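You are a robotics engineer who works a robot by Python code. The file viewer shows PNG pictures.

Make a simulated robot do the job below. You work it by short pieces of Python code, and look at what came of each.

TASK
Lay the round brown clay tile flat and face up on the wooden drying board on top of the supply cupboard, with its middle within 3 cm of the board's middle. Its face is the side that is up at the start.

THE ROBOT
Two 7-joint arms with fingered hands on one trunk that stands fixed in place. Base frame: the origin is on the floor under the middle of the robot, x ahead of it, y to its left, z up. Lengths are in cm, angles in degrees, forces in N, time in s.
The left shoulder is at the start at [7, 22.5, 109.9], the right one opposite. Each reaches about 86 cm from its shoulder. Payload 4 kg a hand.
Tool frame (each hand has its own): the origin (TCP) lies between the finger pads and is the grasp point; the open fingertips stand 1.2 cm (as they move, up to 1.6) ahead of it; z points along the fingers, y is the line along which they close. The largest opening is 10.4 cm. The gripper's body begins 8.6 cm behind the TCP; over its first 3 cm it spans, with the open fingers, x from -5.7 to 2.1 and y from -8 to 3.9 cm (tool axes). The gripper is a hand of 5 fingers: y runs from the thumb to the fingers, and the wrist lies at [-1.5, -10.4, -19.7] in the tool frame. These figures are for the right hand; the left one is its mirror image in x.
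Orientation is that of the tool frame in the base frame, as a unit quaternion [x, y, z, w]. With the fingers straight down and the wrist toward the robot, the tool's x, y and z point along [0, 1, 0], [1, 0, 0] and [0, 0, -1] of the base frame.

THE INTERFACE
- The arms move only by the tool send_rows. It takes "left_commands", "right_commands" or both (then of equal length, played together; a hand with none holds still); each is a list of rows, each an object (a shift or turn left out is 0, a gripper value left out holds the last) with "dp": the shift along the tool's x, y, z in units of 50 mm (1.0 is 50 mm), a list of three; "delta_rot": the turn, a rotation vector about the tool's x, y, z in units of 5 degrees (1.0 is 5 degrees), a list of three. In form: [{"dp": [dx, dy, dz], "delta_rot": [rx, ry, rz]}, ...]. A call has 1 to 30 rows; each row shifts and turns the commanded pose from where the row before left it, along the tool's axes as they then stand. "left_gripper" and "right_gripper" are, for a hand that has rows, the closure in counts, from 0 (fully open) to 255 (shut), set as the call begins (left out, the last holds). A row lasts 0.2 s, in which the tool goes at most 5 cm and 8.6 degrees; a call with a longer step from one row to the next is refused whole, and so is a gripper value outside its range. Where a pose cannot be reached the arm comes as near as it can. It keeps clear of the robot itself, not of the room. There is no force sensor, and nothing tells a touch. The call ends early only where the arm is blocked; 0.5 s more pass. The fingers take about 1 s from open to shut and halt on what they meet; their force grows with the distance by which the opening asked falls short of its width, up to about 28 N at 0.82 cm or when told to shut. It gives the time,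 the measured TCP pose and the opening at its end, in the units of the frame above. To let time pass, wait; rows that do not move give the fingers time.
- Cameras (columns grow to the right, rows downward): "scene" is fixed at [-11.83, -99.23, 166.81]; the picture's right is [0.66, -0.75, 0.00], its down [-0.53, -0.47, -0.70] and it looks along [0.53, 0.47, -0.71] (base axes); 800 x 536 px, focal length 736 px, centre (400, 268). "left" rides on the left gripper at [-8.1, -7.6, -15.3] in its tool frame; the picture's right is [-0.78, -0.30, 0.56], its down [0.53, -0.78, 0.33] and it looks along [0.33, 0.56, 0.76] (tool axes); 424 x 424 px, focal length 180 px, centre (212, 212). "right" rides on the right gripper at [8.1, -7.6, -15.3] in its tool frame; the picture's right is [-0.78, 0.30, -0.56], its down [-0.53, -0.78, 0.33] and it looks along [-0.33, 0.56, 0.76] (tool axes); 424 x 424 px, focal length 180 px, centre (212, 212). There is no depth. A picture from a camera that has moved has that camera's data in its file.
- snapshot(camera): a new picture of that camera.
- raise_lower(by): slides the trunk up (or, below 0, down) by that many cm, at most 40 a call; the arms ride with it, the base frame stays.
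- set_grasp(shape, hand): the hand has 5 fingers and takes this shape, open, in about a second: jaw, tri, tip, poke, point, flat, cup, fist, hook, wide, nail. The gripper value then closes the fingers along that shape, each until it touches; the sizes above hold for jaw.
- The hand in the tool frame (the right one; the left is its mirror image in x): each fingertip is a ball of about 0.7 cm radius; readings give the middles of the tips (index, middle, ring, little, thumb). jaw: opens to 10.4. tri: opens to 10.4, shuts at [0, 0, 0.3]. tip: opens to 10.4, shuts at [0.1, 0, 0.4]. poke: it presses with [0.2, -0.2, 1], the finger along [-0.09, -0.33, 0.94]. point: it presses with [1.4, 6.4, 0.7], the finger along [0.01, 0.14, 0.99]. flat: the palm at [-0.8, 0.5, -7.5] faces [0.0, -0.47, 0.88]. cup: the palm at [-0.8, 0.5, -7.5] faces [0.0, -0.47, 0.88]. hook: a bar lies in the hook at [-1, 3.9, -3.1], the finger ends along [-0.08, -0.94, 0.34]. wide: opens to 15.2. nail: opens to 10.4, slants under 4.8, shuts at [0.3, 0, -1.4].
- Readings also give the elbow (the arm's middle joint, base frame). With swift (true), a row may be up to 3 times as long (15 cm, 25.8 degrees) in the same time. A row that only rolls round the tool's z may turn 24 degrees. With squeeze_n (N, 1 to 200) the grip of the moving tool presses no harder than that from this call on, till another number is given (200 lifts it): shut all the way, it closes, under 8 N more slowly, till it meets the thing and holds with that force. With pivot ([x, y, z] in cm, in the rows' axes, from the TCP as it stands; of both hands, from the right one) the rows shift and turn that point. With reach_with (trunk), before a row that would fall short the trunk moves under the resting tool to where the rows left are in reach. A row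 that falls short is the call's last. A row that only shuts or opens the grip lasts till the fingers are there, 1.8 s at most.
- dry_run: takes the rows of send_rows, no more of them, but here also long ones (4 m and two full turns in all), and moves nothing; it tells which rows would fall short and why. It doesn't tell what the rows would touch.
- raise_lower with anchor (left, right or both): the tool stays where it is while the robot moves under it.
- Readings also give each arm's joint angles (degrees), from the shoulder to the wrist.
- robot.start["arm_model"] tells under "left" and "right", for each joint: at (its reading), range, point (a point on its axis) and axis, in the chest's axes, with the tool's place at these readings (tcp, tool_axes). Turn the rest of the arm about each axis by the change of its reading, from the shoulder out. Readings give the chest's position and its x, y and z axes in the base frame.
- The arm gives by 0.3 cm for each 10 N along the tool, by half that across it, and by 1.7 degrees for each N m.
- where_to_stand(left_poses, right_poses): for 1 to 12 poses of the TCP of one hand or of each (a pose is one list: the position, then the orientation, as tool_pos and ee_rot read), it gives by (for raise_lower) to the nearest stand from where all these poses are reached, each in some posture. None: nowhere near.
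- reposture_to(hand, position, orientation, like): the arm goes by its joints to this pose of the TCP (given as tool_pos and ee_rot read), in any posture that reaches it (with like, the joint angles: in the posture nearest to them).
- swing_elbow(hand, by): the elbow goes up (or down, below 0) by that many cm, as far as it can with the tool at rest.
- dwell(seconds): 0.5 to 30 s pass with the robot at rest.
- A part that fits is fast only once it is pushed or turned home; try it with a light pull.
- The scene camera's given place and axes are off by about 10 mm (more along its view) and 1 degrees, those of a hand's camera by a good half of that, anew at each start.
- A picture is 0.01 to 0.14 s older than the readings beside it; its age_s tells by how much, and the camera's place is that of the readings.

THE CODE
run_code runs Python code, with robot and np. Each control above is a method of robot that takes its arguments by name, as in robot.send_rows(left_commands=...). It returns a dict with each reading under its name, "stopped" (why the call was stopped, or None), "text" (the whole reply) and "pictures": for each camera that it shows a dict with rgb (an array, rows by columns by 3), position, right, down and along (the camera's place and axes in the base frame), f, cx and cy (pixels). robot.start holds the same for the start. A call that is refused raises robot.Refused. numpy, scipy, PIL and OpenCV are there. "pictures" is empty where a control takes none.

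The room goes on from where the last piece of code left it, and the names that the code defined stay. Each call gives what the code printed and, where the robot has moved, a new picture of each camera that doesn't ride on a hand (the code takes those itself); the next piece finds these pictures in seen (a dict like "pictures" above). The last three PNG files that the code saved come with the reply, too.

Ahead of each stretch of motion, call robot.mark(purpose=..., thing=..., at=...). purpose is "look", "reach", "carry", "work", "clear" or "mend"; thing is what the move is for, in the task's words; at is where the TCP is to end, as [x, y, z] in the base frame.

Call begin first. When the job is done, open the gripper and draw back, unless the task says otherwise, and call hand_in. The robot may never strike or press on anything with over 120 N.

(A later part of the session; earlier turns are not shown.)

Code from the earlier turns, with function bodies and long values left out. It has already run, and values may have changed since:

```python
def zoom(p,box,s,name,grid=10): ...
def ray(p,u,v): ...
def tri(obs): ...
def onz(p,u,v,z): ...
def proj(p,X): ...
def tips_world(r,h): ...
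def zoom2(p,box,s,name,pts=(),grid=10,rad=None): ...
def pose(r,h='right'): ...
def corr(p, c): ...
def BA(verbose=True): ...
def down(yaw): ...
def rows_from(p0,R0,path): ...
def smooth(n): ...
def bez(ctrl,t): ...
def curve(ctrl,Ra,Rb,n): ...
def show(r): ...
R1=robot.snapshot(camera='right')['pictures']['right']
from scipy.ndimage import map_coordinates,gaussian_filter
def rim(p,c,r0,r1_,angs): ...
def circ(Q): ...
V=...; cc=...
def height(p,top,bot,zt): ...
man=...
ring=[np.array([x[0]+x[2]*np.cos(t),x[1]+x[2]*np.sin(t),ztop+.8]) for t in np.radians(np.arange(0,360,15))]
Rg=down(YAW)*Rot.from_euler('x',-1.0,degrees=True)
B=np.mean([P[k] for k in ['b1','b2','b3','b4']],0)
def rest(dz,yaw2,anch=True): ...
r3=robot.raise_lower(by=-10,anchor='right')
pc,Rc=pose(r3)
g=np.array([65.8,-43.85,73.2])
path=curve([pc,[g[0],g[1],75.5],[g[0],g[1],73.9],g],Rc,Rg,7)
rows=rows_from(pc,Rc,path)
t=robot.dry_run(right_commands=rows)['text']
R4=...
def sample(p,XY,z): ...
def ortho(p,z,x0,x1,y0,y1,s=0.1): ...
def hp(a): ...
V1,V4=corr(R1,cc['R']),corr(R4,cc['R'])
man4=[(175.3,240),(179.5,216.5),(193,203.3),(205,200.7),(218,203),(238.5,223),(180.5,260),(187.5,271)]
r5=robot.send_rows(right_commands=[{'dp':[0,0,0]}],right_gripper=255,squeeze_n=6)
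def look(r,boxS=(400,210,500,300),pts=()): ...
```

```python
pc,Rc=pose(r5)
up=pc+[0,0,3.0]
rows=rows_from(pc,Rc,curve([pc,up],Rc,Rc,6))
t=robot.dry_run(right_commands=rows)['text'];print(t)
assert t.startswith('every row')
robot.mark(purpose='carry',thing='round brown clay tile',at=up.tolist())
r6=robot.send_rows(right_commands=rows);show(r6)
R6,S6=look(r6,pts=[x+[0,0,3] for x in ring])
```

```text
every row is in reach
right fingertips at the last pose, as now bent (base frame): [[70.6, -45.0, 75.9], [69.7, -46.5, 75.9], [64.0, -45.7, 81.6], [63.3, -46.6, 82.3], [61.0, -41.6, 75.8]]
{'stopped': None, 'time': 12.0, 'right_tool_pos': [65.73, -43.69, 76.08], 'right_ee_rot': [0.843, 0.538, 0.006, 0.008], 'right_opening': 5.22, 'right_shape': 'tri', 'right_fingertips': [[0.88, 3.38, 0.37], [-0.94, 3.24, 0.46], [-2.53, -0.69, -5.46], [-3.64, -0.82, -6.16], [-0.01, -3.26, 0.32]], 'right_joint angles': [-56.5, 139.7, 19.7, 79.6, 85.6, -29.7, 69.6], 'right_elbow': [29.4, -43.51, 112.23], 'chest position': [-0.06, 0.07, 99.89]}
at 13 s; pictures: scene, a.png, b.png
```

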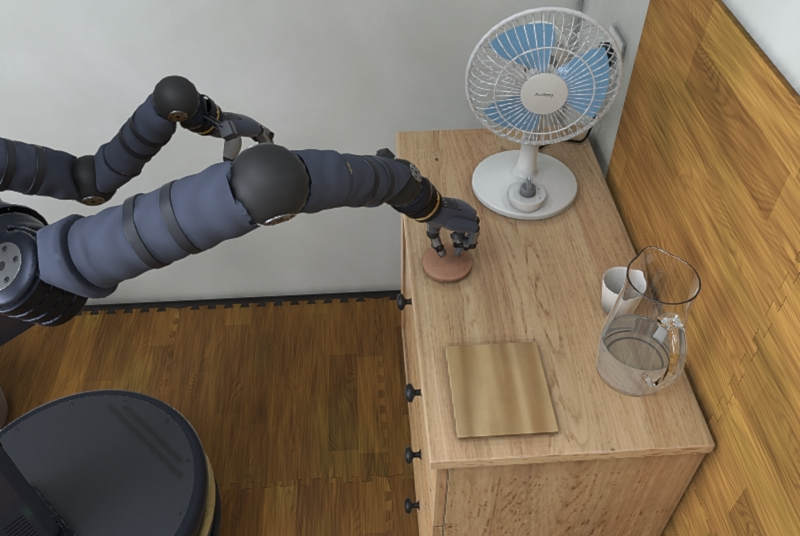

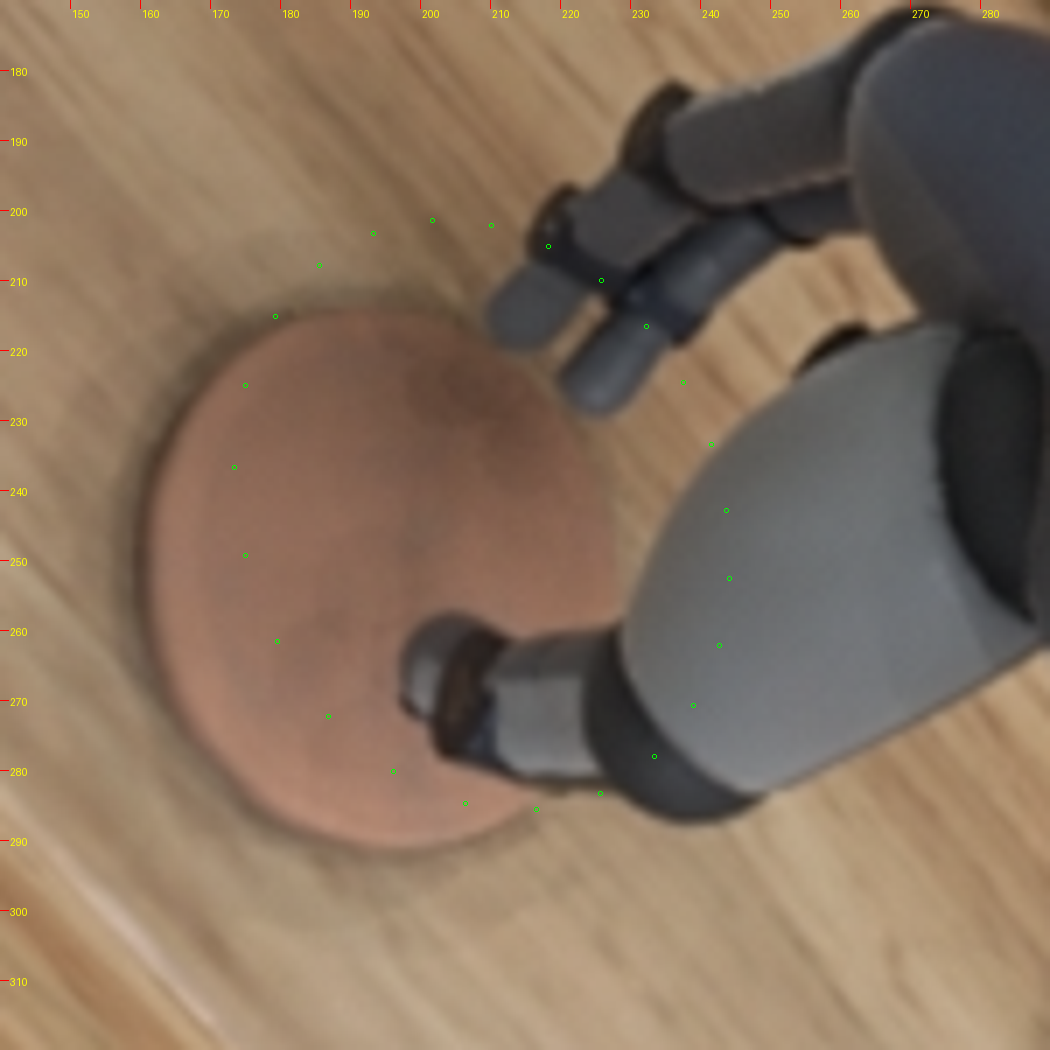

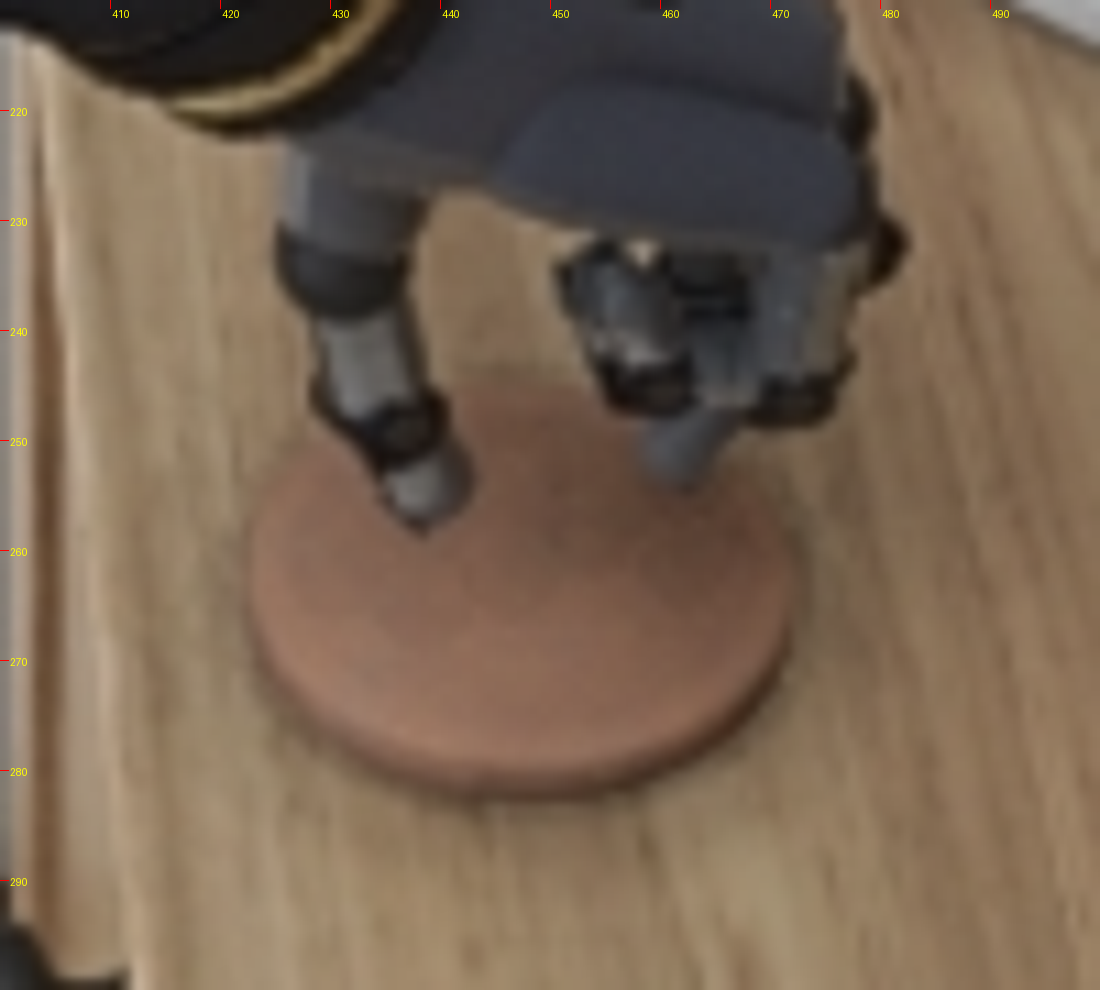

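```python
V6=corr(R6,cc['R'])
man6=[(161,250),(167,228),(180,216),(193,213.5),(207,217),(221,229.5),(227,246),(166.5,273),(180,287),(196,291),(211,288)]
for z in (72.4,72.6,72.8,73.0):
    print(z,circ(np.array([onz(V6,u,v,z) for u,v in man6]))[0].round(2),onz(V['S'],447.3,262.4,z).round(2))
x6=circ(np.array([onz(V6,u,v,72.7) for u,v in man6]))[0]
ts=onz(V['S'],447.3,262.4,72.7)
T=(2*x6[:2]+ts[:2])/3;print(T)
pc,Rc=pose(r6)
g=np.r_[T+0.1*Rg.apply([0,1,0])[:2],72.7]
path=curve([pc,[g[0],g[1],75.5],[g[0],g[1],73.2],g],Rc,Rc,8)
rows=rows_from(pc,Rc,path)
t=robot.dry_run(right_commands=rows)['text'];print(t)
assert t.startswith('every row')
robot.mark(purpose='mend',thing='round brown clay tile',at=g.tolist())
r7=robot.send_rows(right_commands=rows,right_gripper=0);show(r7)
print(g,tips_world(r7,'right').round(2))
R7,S7=look(r7)
```

```text
72.4 [ 65.45 -44.01   4.66] [ 65.64 -43.32  72.4 ]
72.6 [ 65.41 -43.89   4.61] [ 65.48 -43.44  72.6 ]
72.8 [ 65.36 -43.77   4.56] [ 65.31 -43.56  72.8 ]
73.0 [ 65.32 -43.65   4.51] [ 65.15 -43.68  73.  ]
[ 65.38705176 -43.72073915]
every row is in reach
right fingertips at the last pose, as now bent (base frame): [[66.8, -43.4, 72.4], [65.4, -44.8, 72.4], [63.7, -45.8, 78.3], [63.1, -46.7, 79.0], [64.4, -43.3, 72.5]]
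{'stopped': None, 'time': 16.9, 'right_tool_pos': [65.53, -43.95, 72.9], 'right_ee_rot': [0.843, 0.538, 0.006, 0.011], 'right_opening': 10.19, 'right_shape': 'tri', 'right_fingertips': [[0.97, 5.69, 0.31], [-0.92, 5.92, 0.3], [-2.53, -0.69, -5.46], [-3.64, -0.82, -6.16], [-0.02, -6.02, 0.06]], 'right_joint angles': [-60.3, 140.1, 19.1, 79.1, 79.9, -26.7, 76.0], 'right_elbow': [30.33, -43.1, 110.89], 'chest position': [-0.11, 0.09, 99.9]}
[ 65.47766874 -43.76299454  72.7       ] [[ 71.1  -45.47  72.73]
 [ 70.52 -47.28  72.75]
 [ 63.72 -45.89  78.35]
 [ 63.12 -46.83  79.04]
 [ 60.06 -41.43  72.69]]
at 17 s; pictures: scene, a.png, b.png
```

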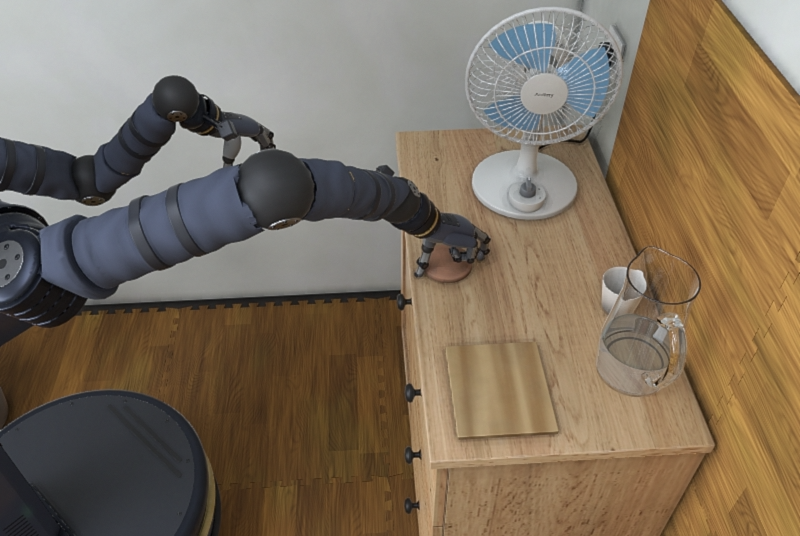

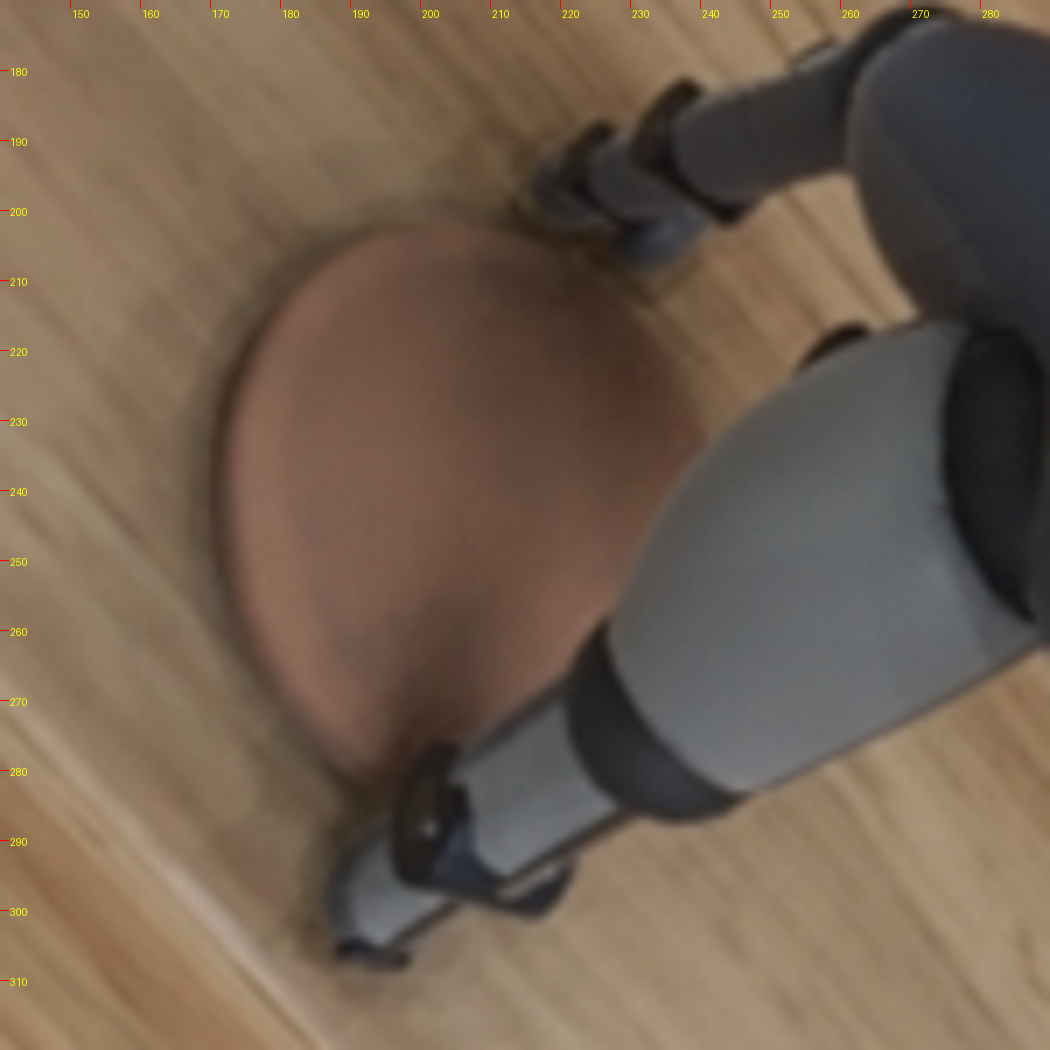

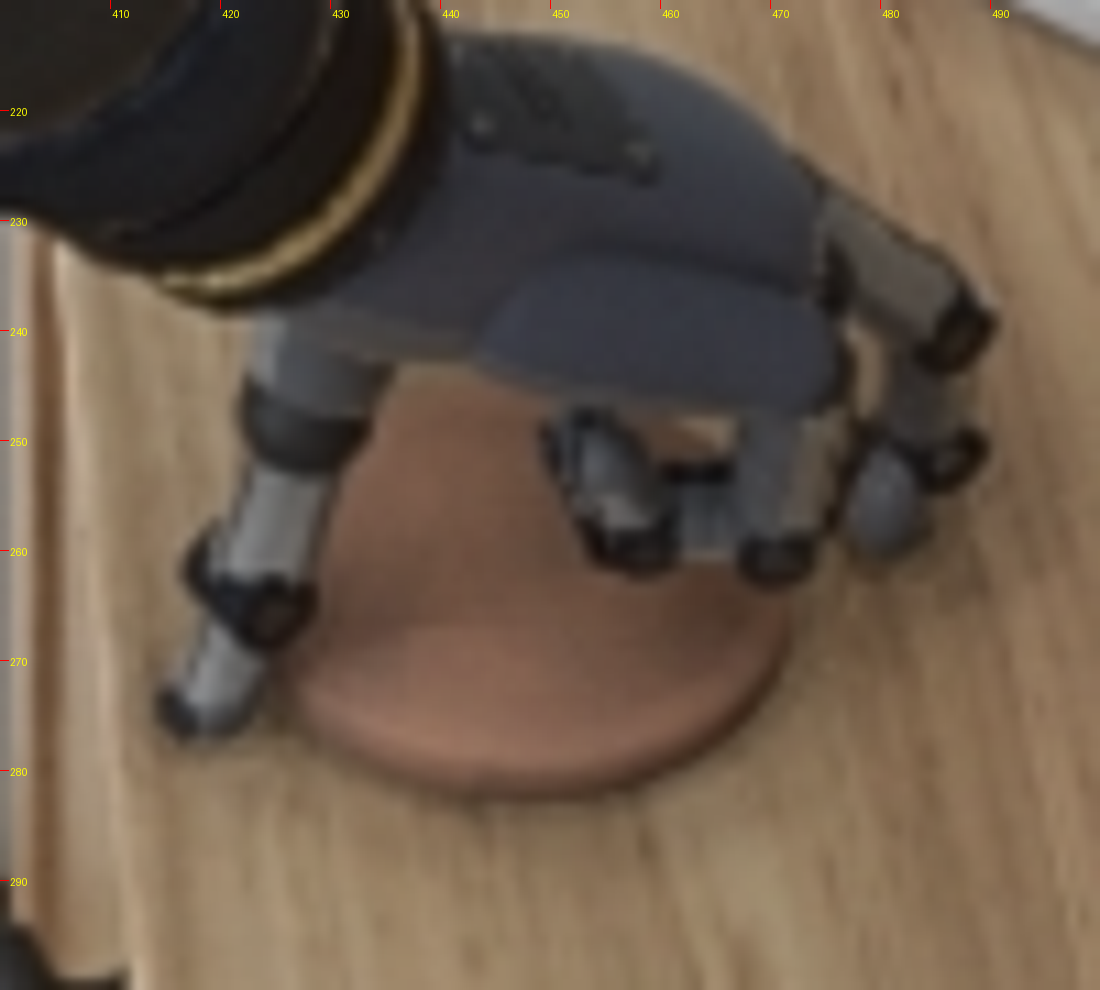

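```python
robot.mark(purpose='mend',thing='round brown clay tile',at=[65.5,-43.9,72.9])
r8=robot.send_rows(right_commands=[{'dp':[0,0,0]}],right_gripper=255,squeeze_n=18);show(r8)
print(tips_world(r8,'right').round(2))
R8,S8=look(r8)
```

```text
{'stopped': None, 'time': 17.6, 'right_tool_pos': [65.76, -43.8, 73.08], 'right_ee_rot': [0.843, 0.538, 0.007, 0.01], 'right_opening': 9.17, 'right_shape': 'tri', 'right_fingertips': [[0.73, 4.87, 0.64], [-0.87, 5.23, 0.33], [-2.53, -0.69, -5.46], [-3.64, -0.82, -6.16], [-0.1, -5.5, 0.26]], 'right_joint angles': [-60.3, 140.1, 19.2, 79.1, 80.2, -26.6, 75.7], 'right_elbow': [30.33, -43.1, 110.89], 'chest position': [-0.03, 0.1, 99.94]}
[[ 70.5  -45.19  72.56]
 [ 70.14 -46.79  72.88]
 [ 63.95 -45.75  78.52]
 [ 63.34 -46.7   79.21]
 [ 60.74 -41.58  72.69]]
at 18 s; pictures: scene, a.png, b.png
```

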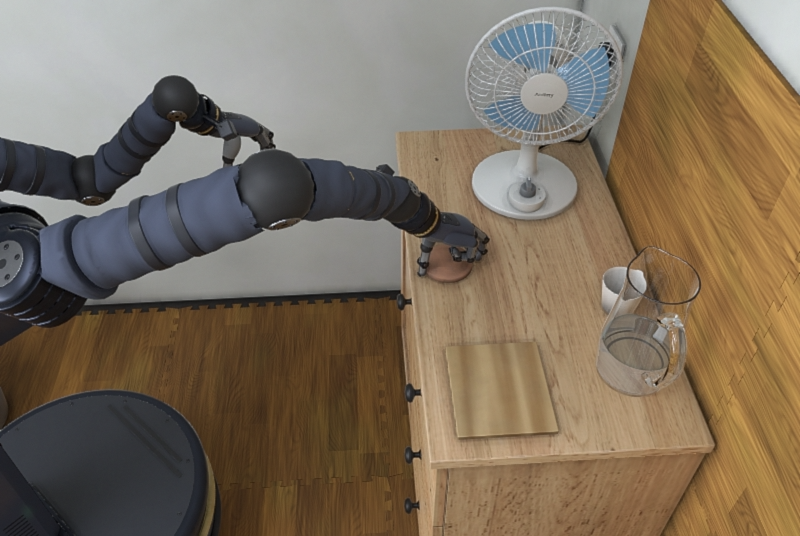

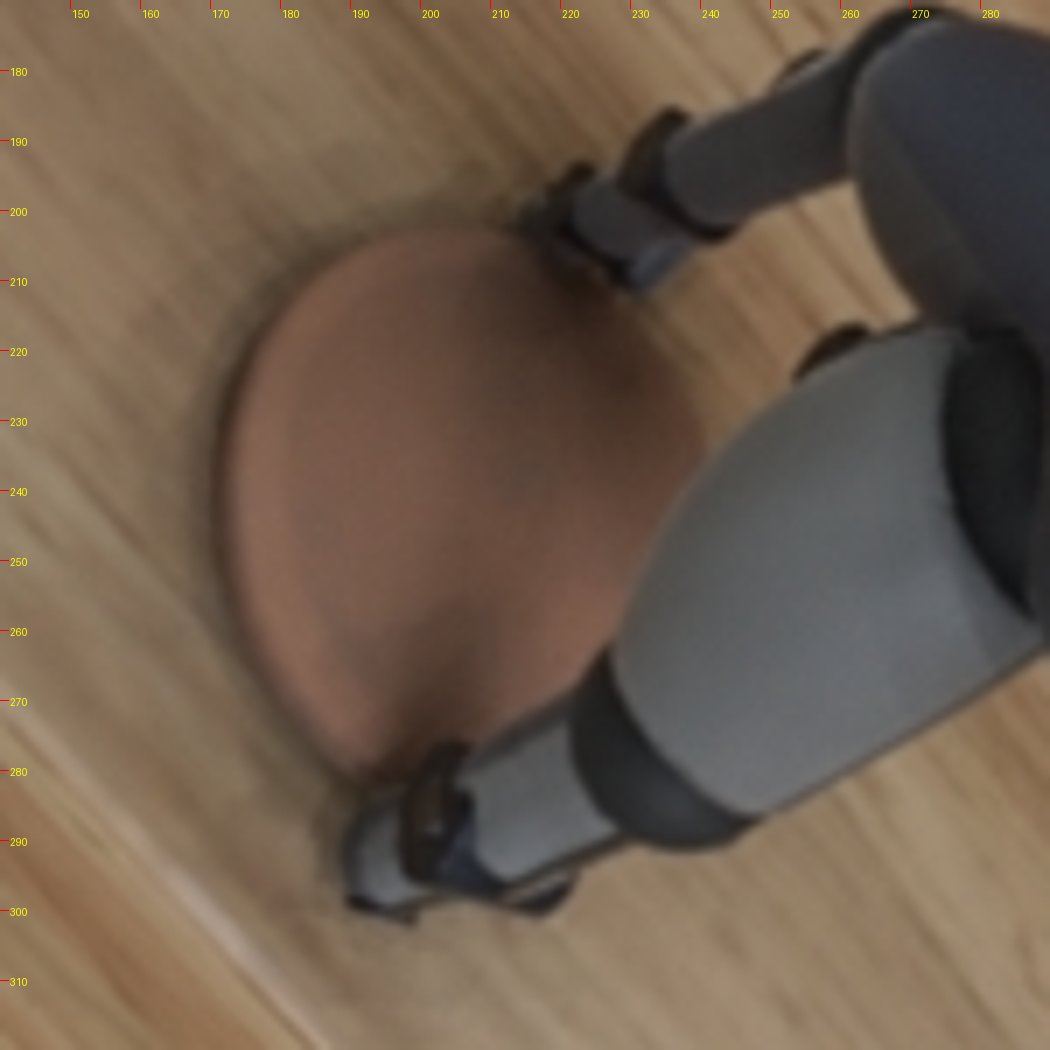

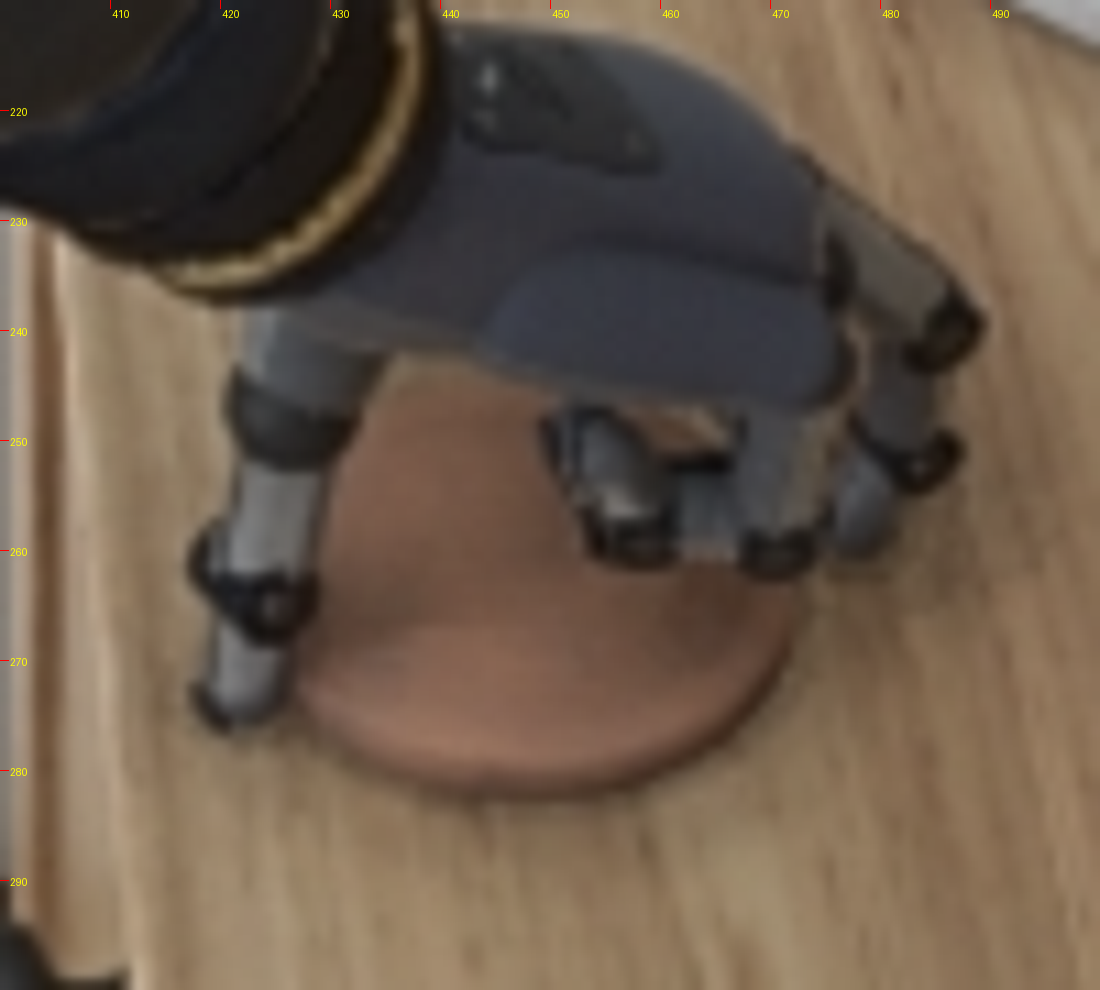

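```python
pc,Rc=pose(r8)
robot.mark(purpose='mend',thing='round brown clay tile',at=[65.5,-43.8,73.05])
rows=rows_from(pc,Rc,[(pc+[0,0,.12],Rc),(pc+[0,0,.22],Rc),(pc+[0,0,.27],Rc)])
r9=robot.send_rows(right_commands=rows);show(r9)
print(tips_world(r9,'right').round(2))
R9,S9=look(r9)
```

```text
{'stopped': None, 'time': 18.7, 'right_tool_pos': [65.47, -43.82, 73.15], 'right_ee_rot': [0.842, 0.539, 0.005, 0.008], 'right_opening': 9.11, 'right_shape': 'tri', 'right_fingertips': [[0.73, 4.87, 0.64], [-0.91, 4.56, 0.42], [-2.53, -0.71, -5.81], [-3.57, -0.77, -6.48], [-0.01, -5.12, 0.42]], 'right_joint angles': [-60.0, 139.9, 19.2, 79.3, 80.9, -27.0, 74.8], 'right_elbow': [30.3, -42.96, 111.01], 'chest position': [-0.03, 0.1, 99.93]}
[[ 70.21 -45.2   72.6 ]
 [ 69.24 -46.56  72.82]
 [ 63.67 -45.77  78.95]
 [ 63.17 -46.69  79.62]
 [ 60.82 -41.69  72.63]]
at 19 s; pictures: scene, a.png, b.png
```

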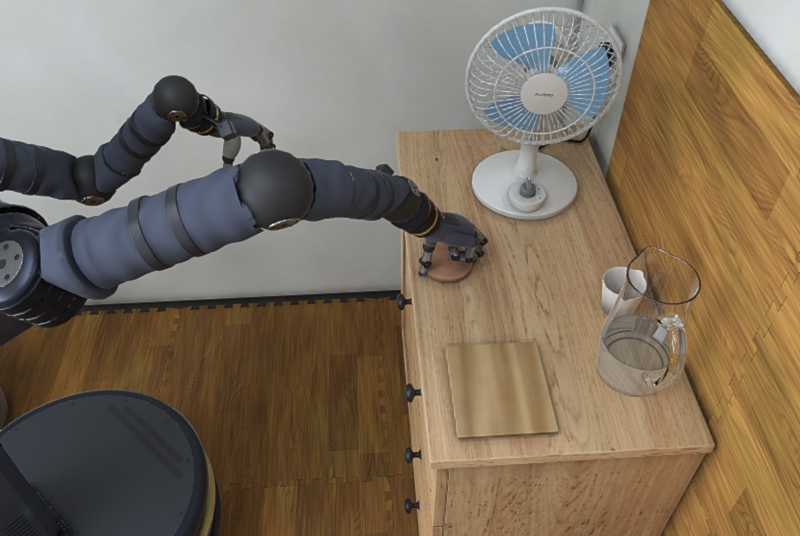

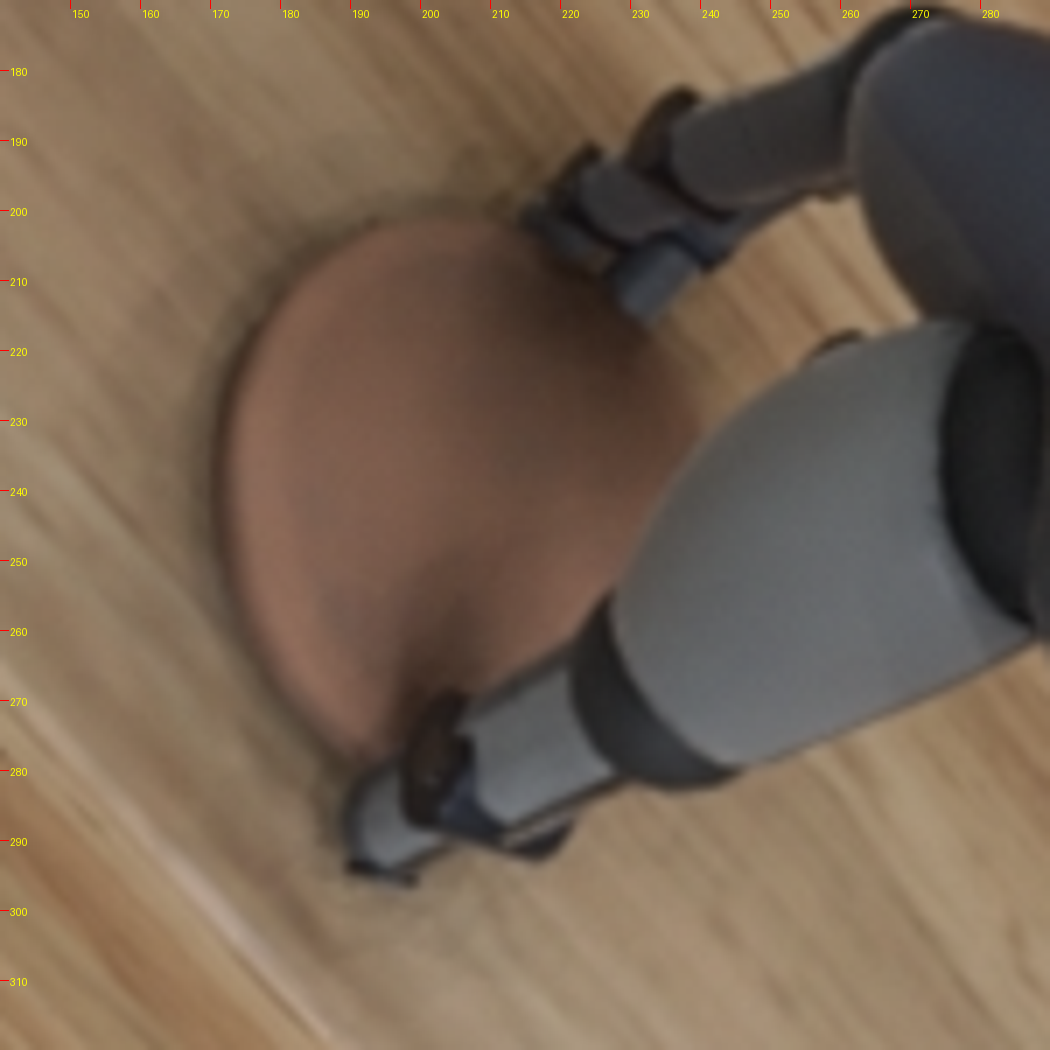

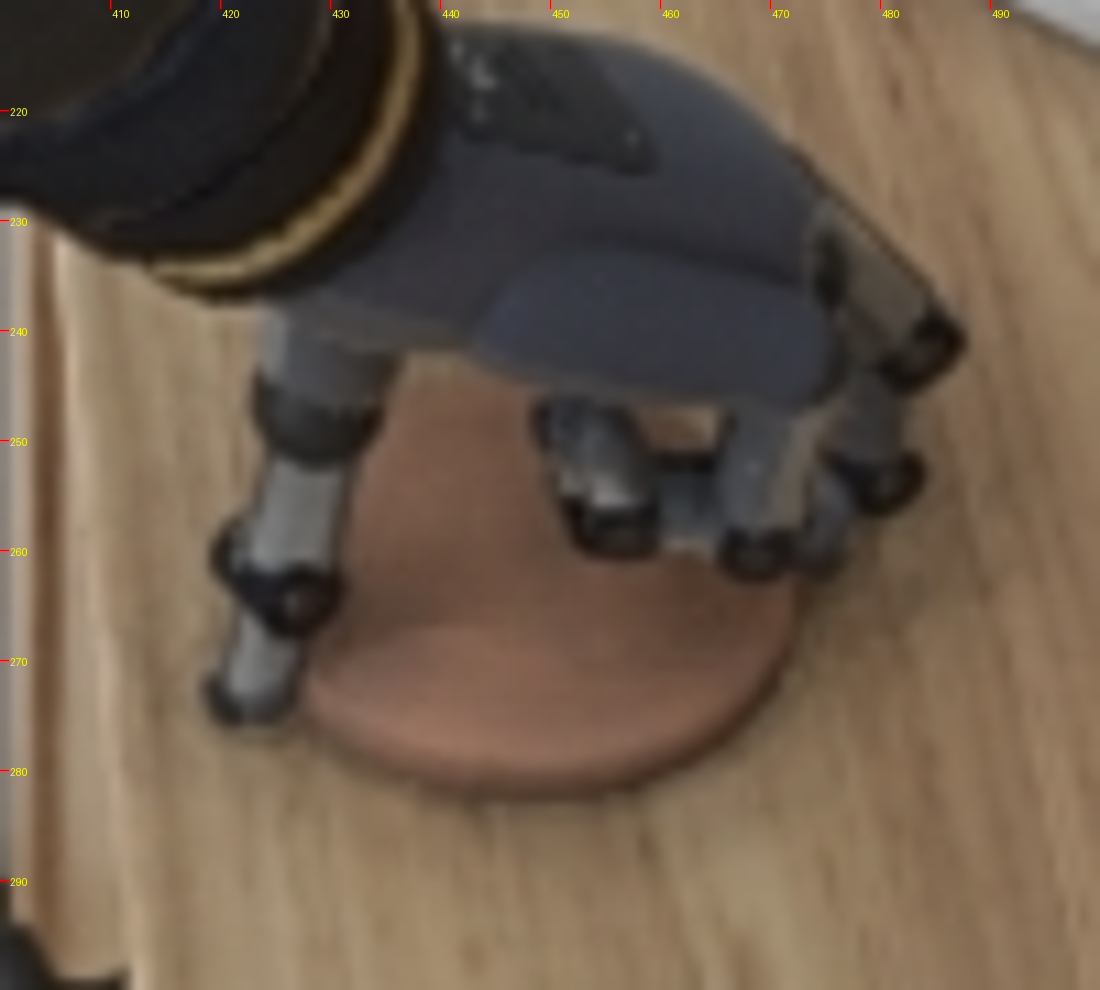

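```python
pc,Rc=pose(r9)
rows=rows_from(pc,Rc,[(pc+[0,0,z],Rc) for z in (.15,.35,.65,1.1,1.7,2.2,2.5)])
robot.mark(purpose='carry',thing='round brown clay tile',at=(pc+[0,0,2.4]).tolist())
r10=robot.send_rows(right_commands=rows);show(r10)
print(tips_world(r10,'right').round(2))
R10,S10=look(r10)
```

```text
{'stopped': None, 'time': 20.5, 'right_tool_pos': [65.53, -43.78, 75.45], 'right_ee_rot': [0.843, 0.538, 0.006, 0.008], 'right_opening': 8.92, 'right_shape': 'tri', 'right_fingertips': [[0.8, 4.85, 0.63], [-0.91, 4.56, 0.42], [-2.53, -0.39, -6.53], [-3.71, -0.63, -6.91], [-0.01, -5.12, 0.42]], 'right_joint angles': [-56.9, 139.2, 19.7, 80.0, 84.3, -29.2, 70.7], 'right_elbow': [29.21, -43.56, 112.3], 'chest position': [0.04, -0.06, 99.9]}
[[ 70.28 -45.1   74.92]
 [ 69.29 -46.53  75.12]
 [ 63.99 -45.86  81.97]
 [ 63.27 -46.83  82.34]
 [ 60.89 -41.64  74.93]]
at 20 s; pictures: scene, a.png, b.png
```

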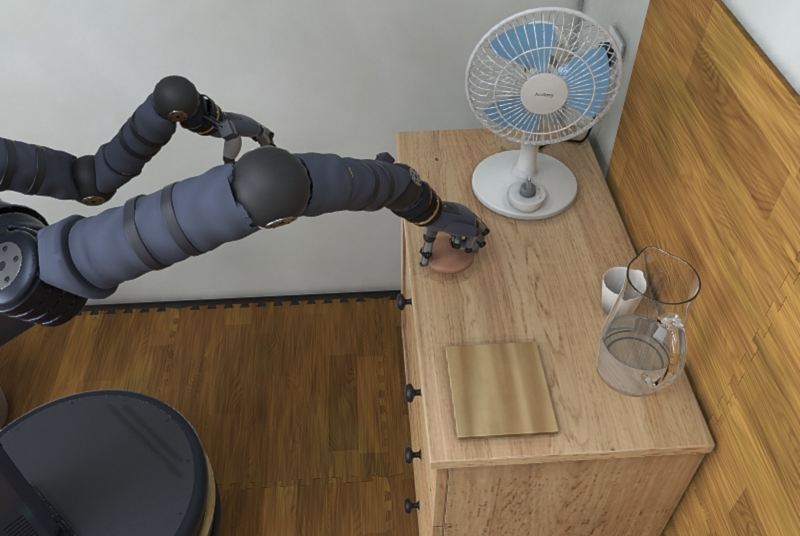

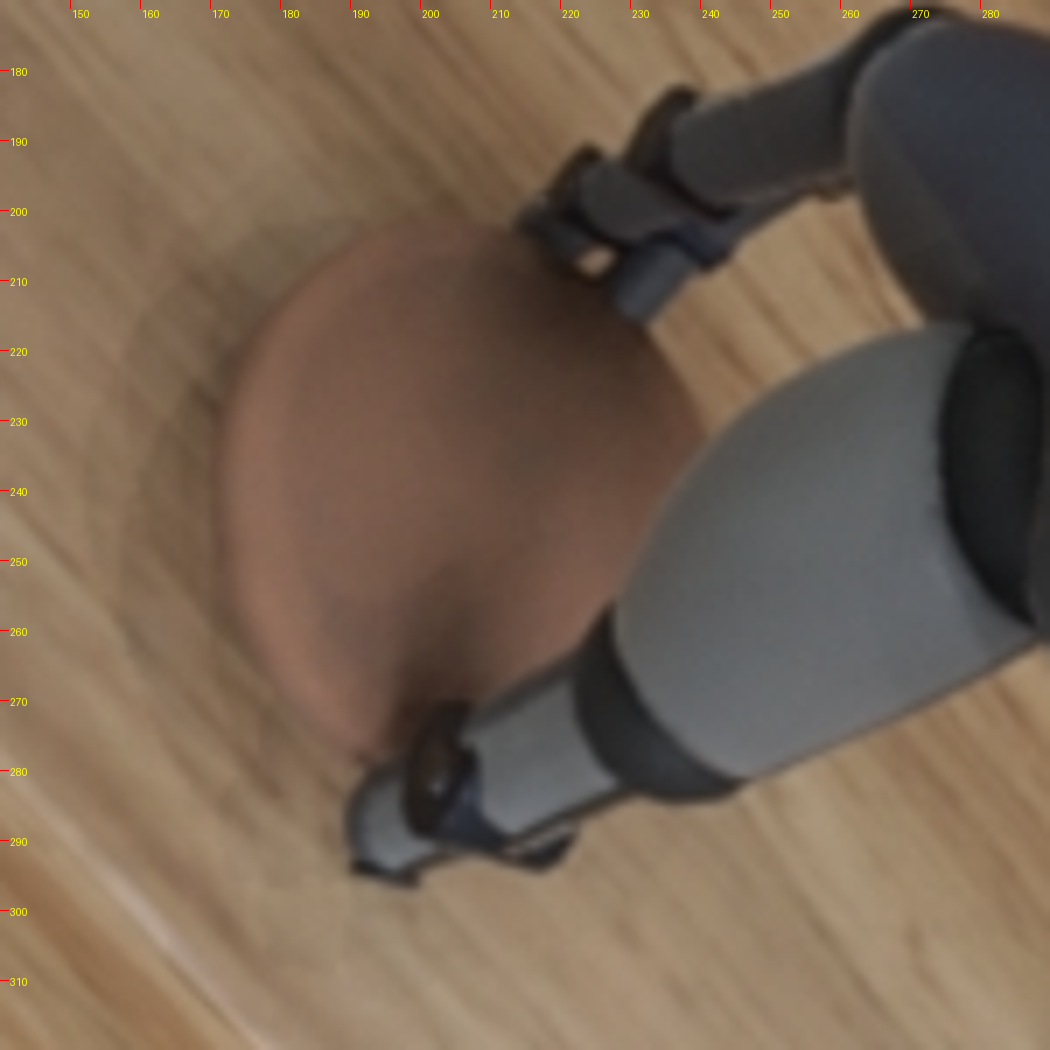

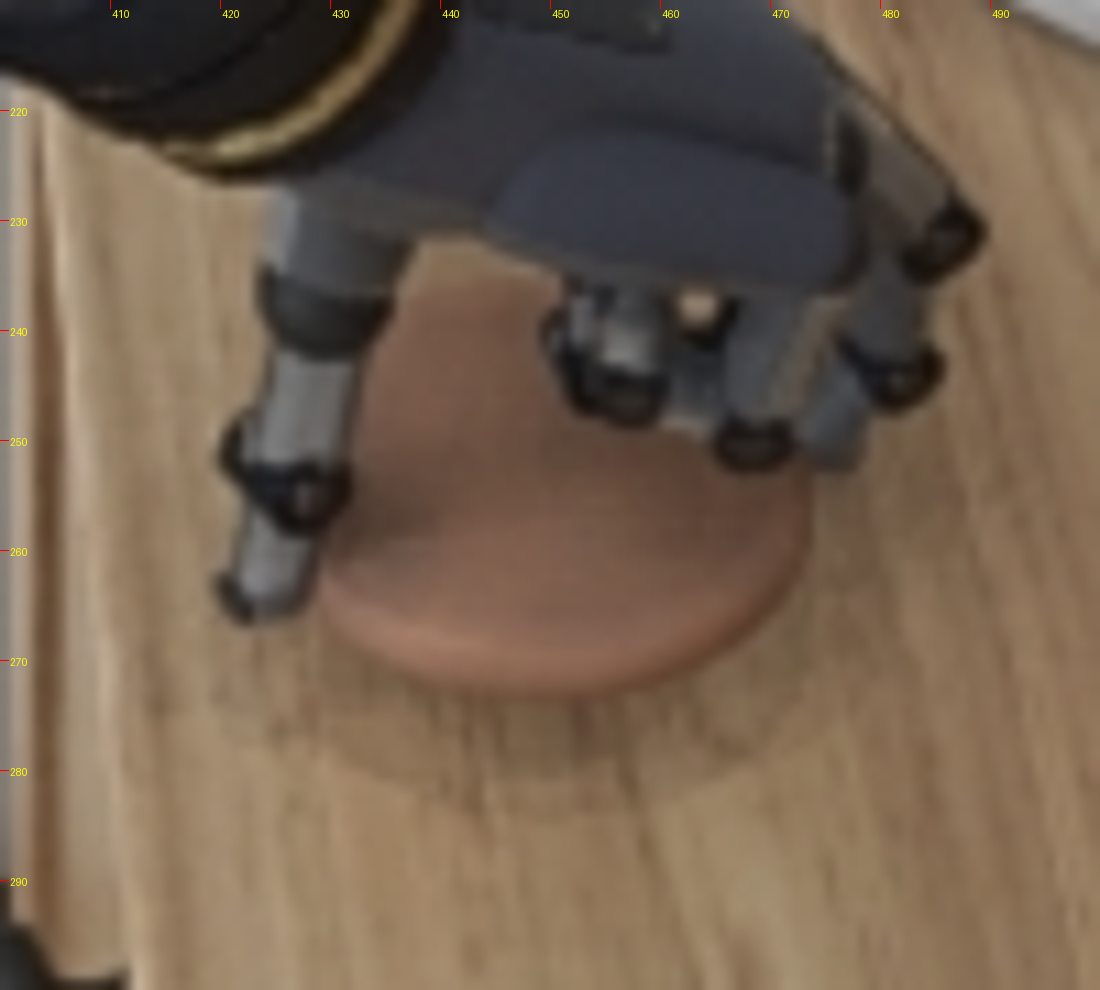

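```python
pc,Rc=pose(r10)
gb=np.array([B[0]+0.1,B[1]-0.1,73.85])
s=np.r_[smooth(13),np.ones(4)]
zs=[75.6,75.85,76.1,76.25,76.3,76.3,76.3,76.25,76.15,76.0,75.75,75.4,74.95,74.5,74.18,73.96,73.85]
path=[(np.r_[pc[:2]+(gb[:2]-pc[:2])*a,z],Rc) for a,z in zip(s,zs)]
rows=rows_from(pc,Rc,path)
t=robot.dry_run(right_commands=rows)['text'];print(t)
assert t.startswith('every row')
robot.mark(purpose='carry',thing='round brown clay tile to the wooden drying board',at=gb.tolist())
r11=robot.send_rows(right_commands=rows);show(r11)
print(gb,tips_world(r11,'right').round(2))
R11,S11=look(r11,boxS=(430,320,570,450))
```

```text
every row is in reach
right fingertips at the last pose, as now bent (base frame): [[54.1, -68.0, 73.5], [53.1, -69.4, 73.7], [47.8, -68.7, 80.5], [47.1, -69.7, 81.0], [44.7, -64.5, 73.5]]
{'stopped': None, 'time': 24.2, 'right_tool_pos': [49.25, -66.61, 74.1], 'right_ee_rot': [0.843, 0.538, 0.006, 0.008], 'right_opening': 9.0, 'right_shape': 'tri', 'right_fingertips': [[0.8, 4.85, 0.63], [-0.91, 4.56, 0.42], [-2.55, -0.4, -6.62], [-3.67, -0.65, -7.14], [0.02, -4.97, 0.4]], 'right_joint angles': [-23.0, 99.5, -0.5, 77.9, 90.5, -32.3, 21.3], 'right_elbow': [10.96, -54.94, 104.08], 'chest position': [0.1, -0.1, 100.07]}
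[ 49.43481888 -66.65302443  73.85      ] [[ 54.   -67.93  73.57]
 [ 53.01 -69.36  73.77]
 [ 47.69 -68.71  80.71]
 [ 46.98 -69.61  81.22]
 [ 44.76 -64.5   73.6 ]]
at 24 s; pictures: scene, a.png, b.png
```

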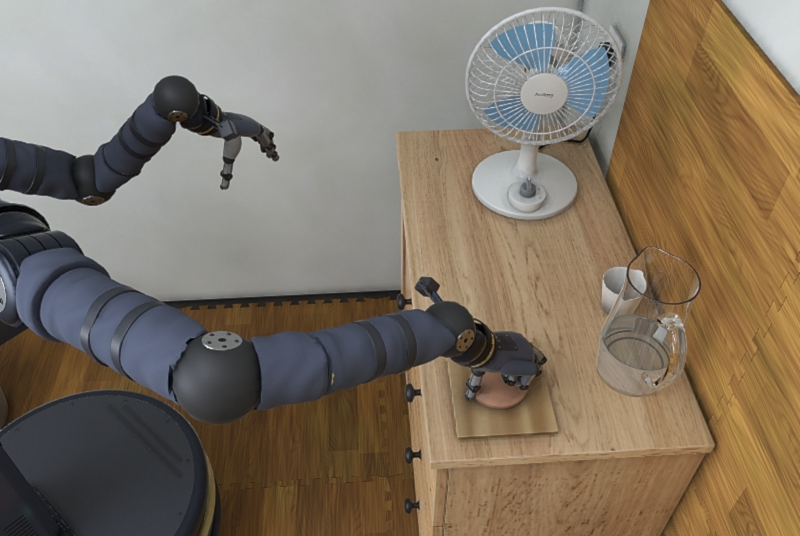

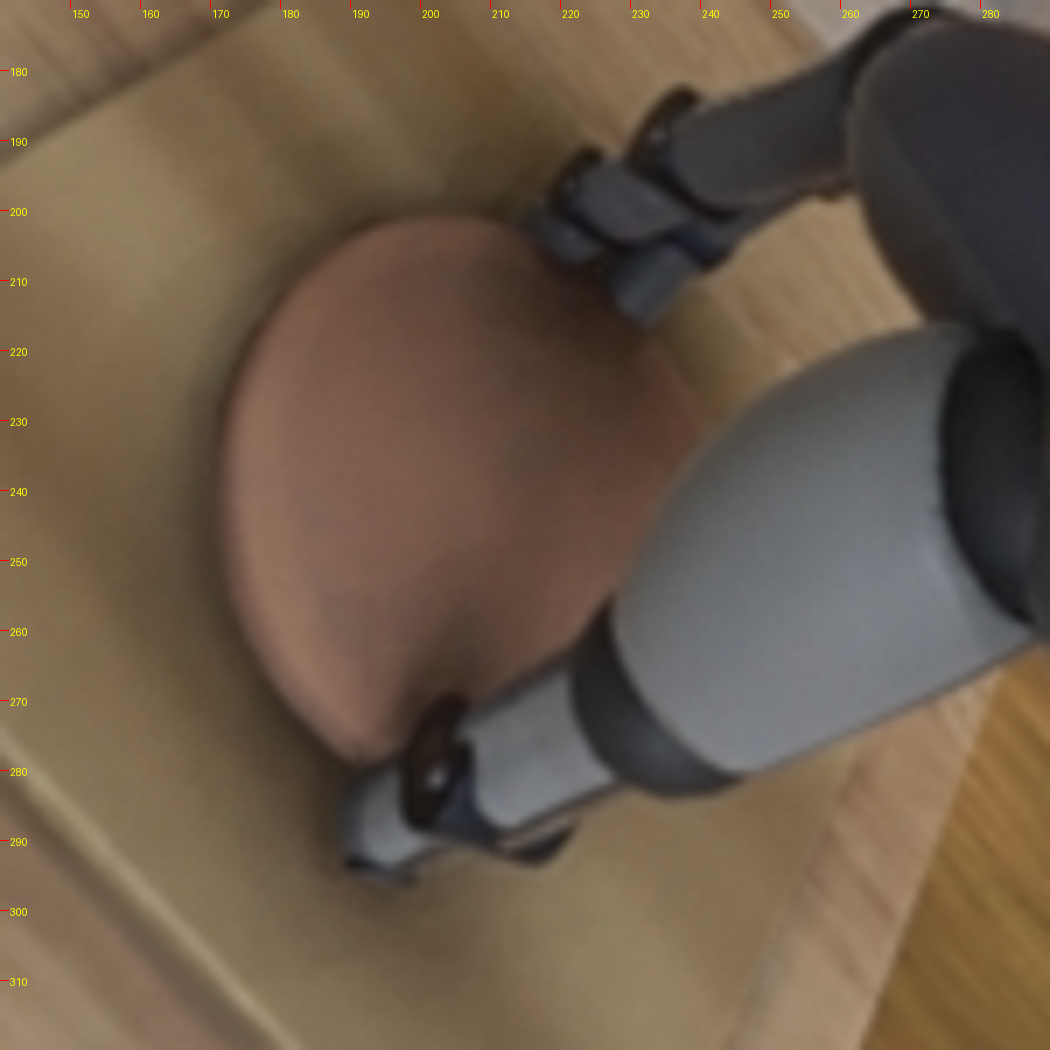

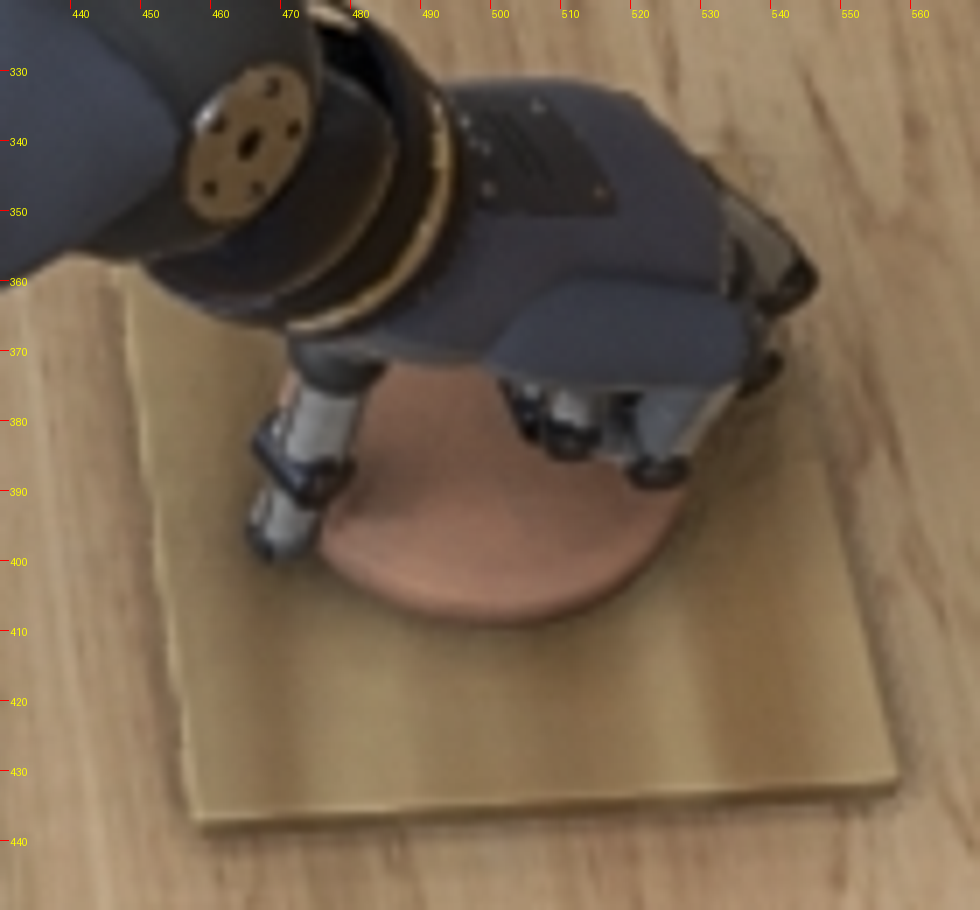

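```python
pc,Rc=pose(r11)
robot.mark(purpose='carry',thing='round brown clay tile to the wooden drying board',at=(pc-[0,0,.22]).tolist())
r12=robot.send_rows(right_commands=rows_from(pc,Rc,[(pc-[0,0,.14],Rc),(pc-[0,0,.22],Rc)]));show(r12)
robot.mark(purpose='clear',thing='round brown clay tile',at=r12['right_tool_pos'])
r13=robot.send_rows(right_commands=[{'dp':[0,0,0]}],right_gripper=0);show(r13)
R13,S13=look(r13,boxS=(430,320,570,450))
pc,Rc=pose(r13)
away=np.array([40.,-56,88])
path=curve([pc,pc+[0,0,7],pc+[-2,2,12],away],Rc,Rc,9)
rows=rows_from(pc,Rc,path)
print(robot.dry_run(right_commands=rows)['text'])
```

```text
{'stopped': None, 'time': 24.8, 'right_tool_pos': [49.3, -66.61, 74.07], 'right_ee_rot': [0.843, 0.538, 0.005, 0.008], 'right_opening': 9.0, 'right_shape': 'tri', 'right_fingertips': [[0.8, 4.85, 0.63], [-0.91, 4.56, 0.42], [-2.55, -0.4, -6.62], [-3.67, -0.65, -7.14], [-0.03, -5.15, 0.35]], 'right_joint angles': [-24.2, 99.7, 0.3, 77.6, 90.8, -31.9, 21.3], 'right_elbow': [11.01, -55.12, 104.21], 'chest position': [0.05, -0.05, 100.08]}
{'stopped': None, 'time': 26.3, 'right_tool_pos': [49.4, -66.66, 73.79], 'right_ee_rot': [0.843, 0.538, 0.006, 0.008], 'right_opening': 9.73, 'right_shape': 'tri', 'right_fingertips': [[0.74, 5.92, 0.28], [-0.86, 6.4, 0.26], [-2.5, -0.72, -5.62], [-3.56, -0.85, -6.33], [0.01, -6.24, 0.12]], 'right_joint angles': [-24.9, 99.7, 0.7, 77.5, 91.0, -31.7, 21.2], 'right_elbow': [11.2, -54.99, 104.34], 'chest position': [0.09, -0.1, 100.07]}
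every row is in reach
right fingertips at the last pose, as now bent (base frame): [[45.7, -57.7, 87.8], [45.0, -59.3, 87.7], [38.2, -57.9, 93.6], [37.6, -58.9, 94.2], [34.5, -53.4, 87.8]]
at 27 s; pictures: scene, a.png, b.png
```

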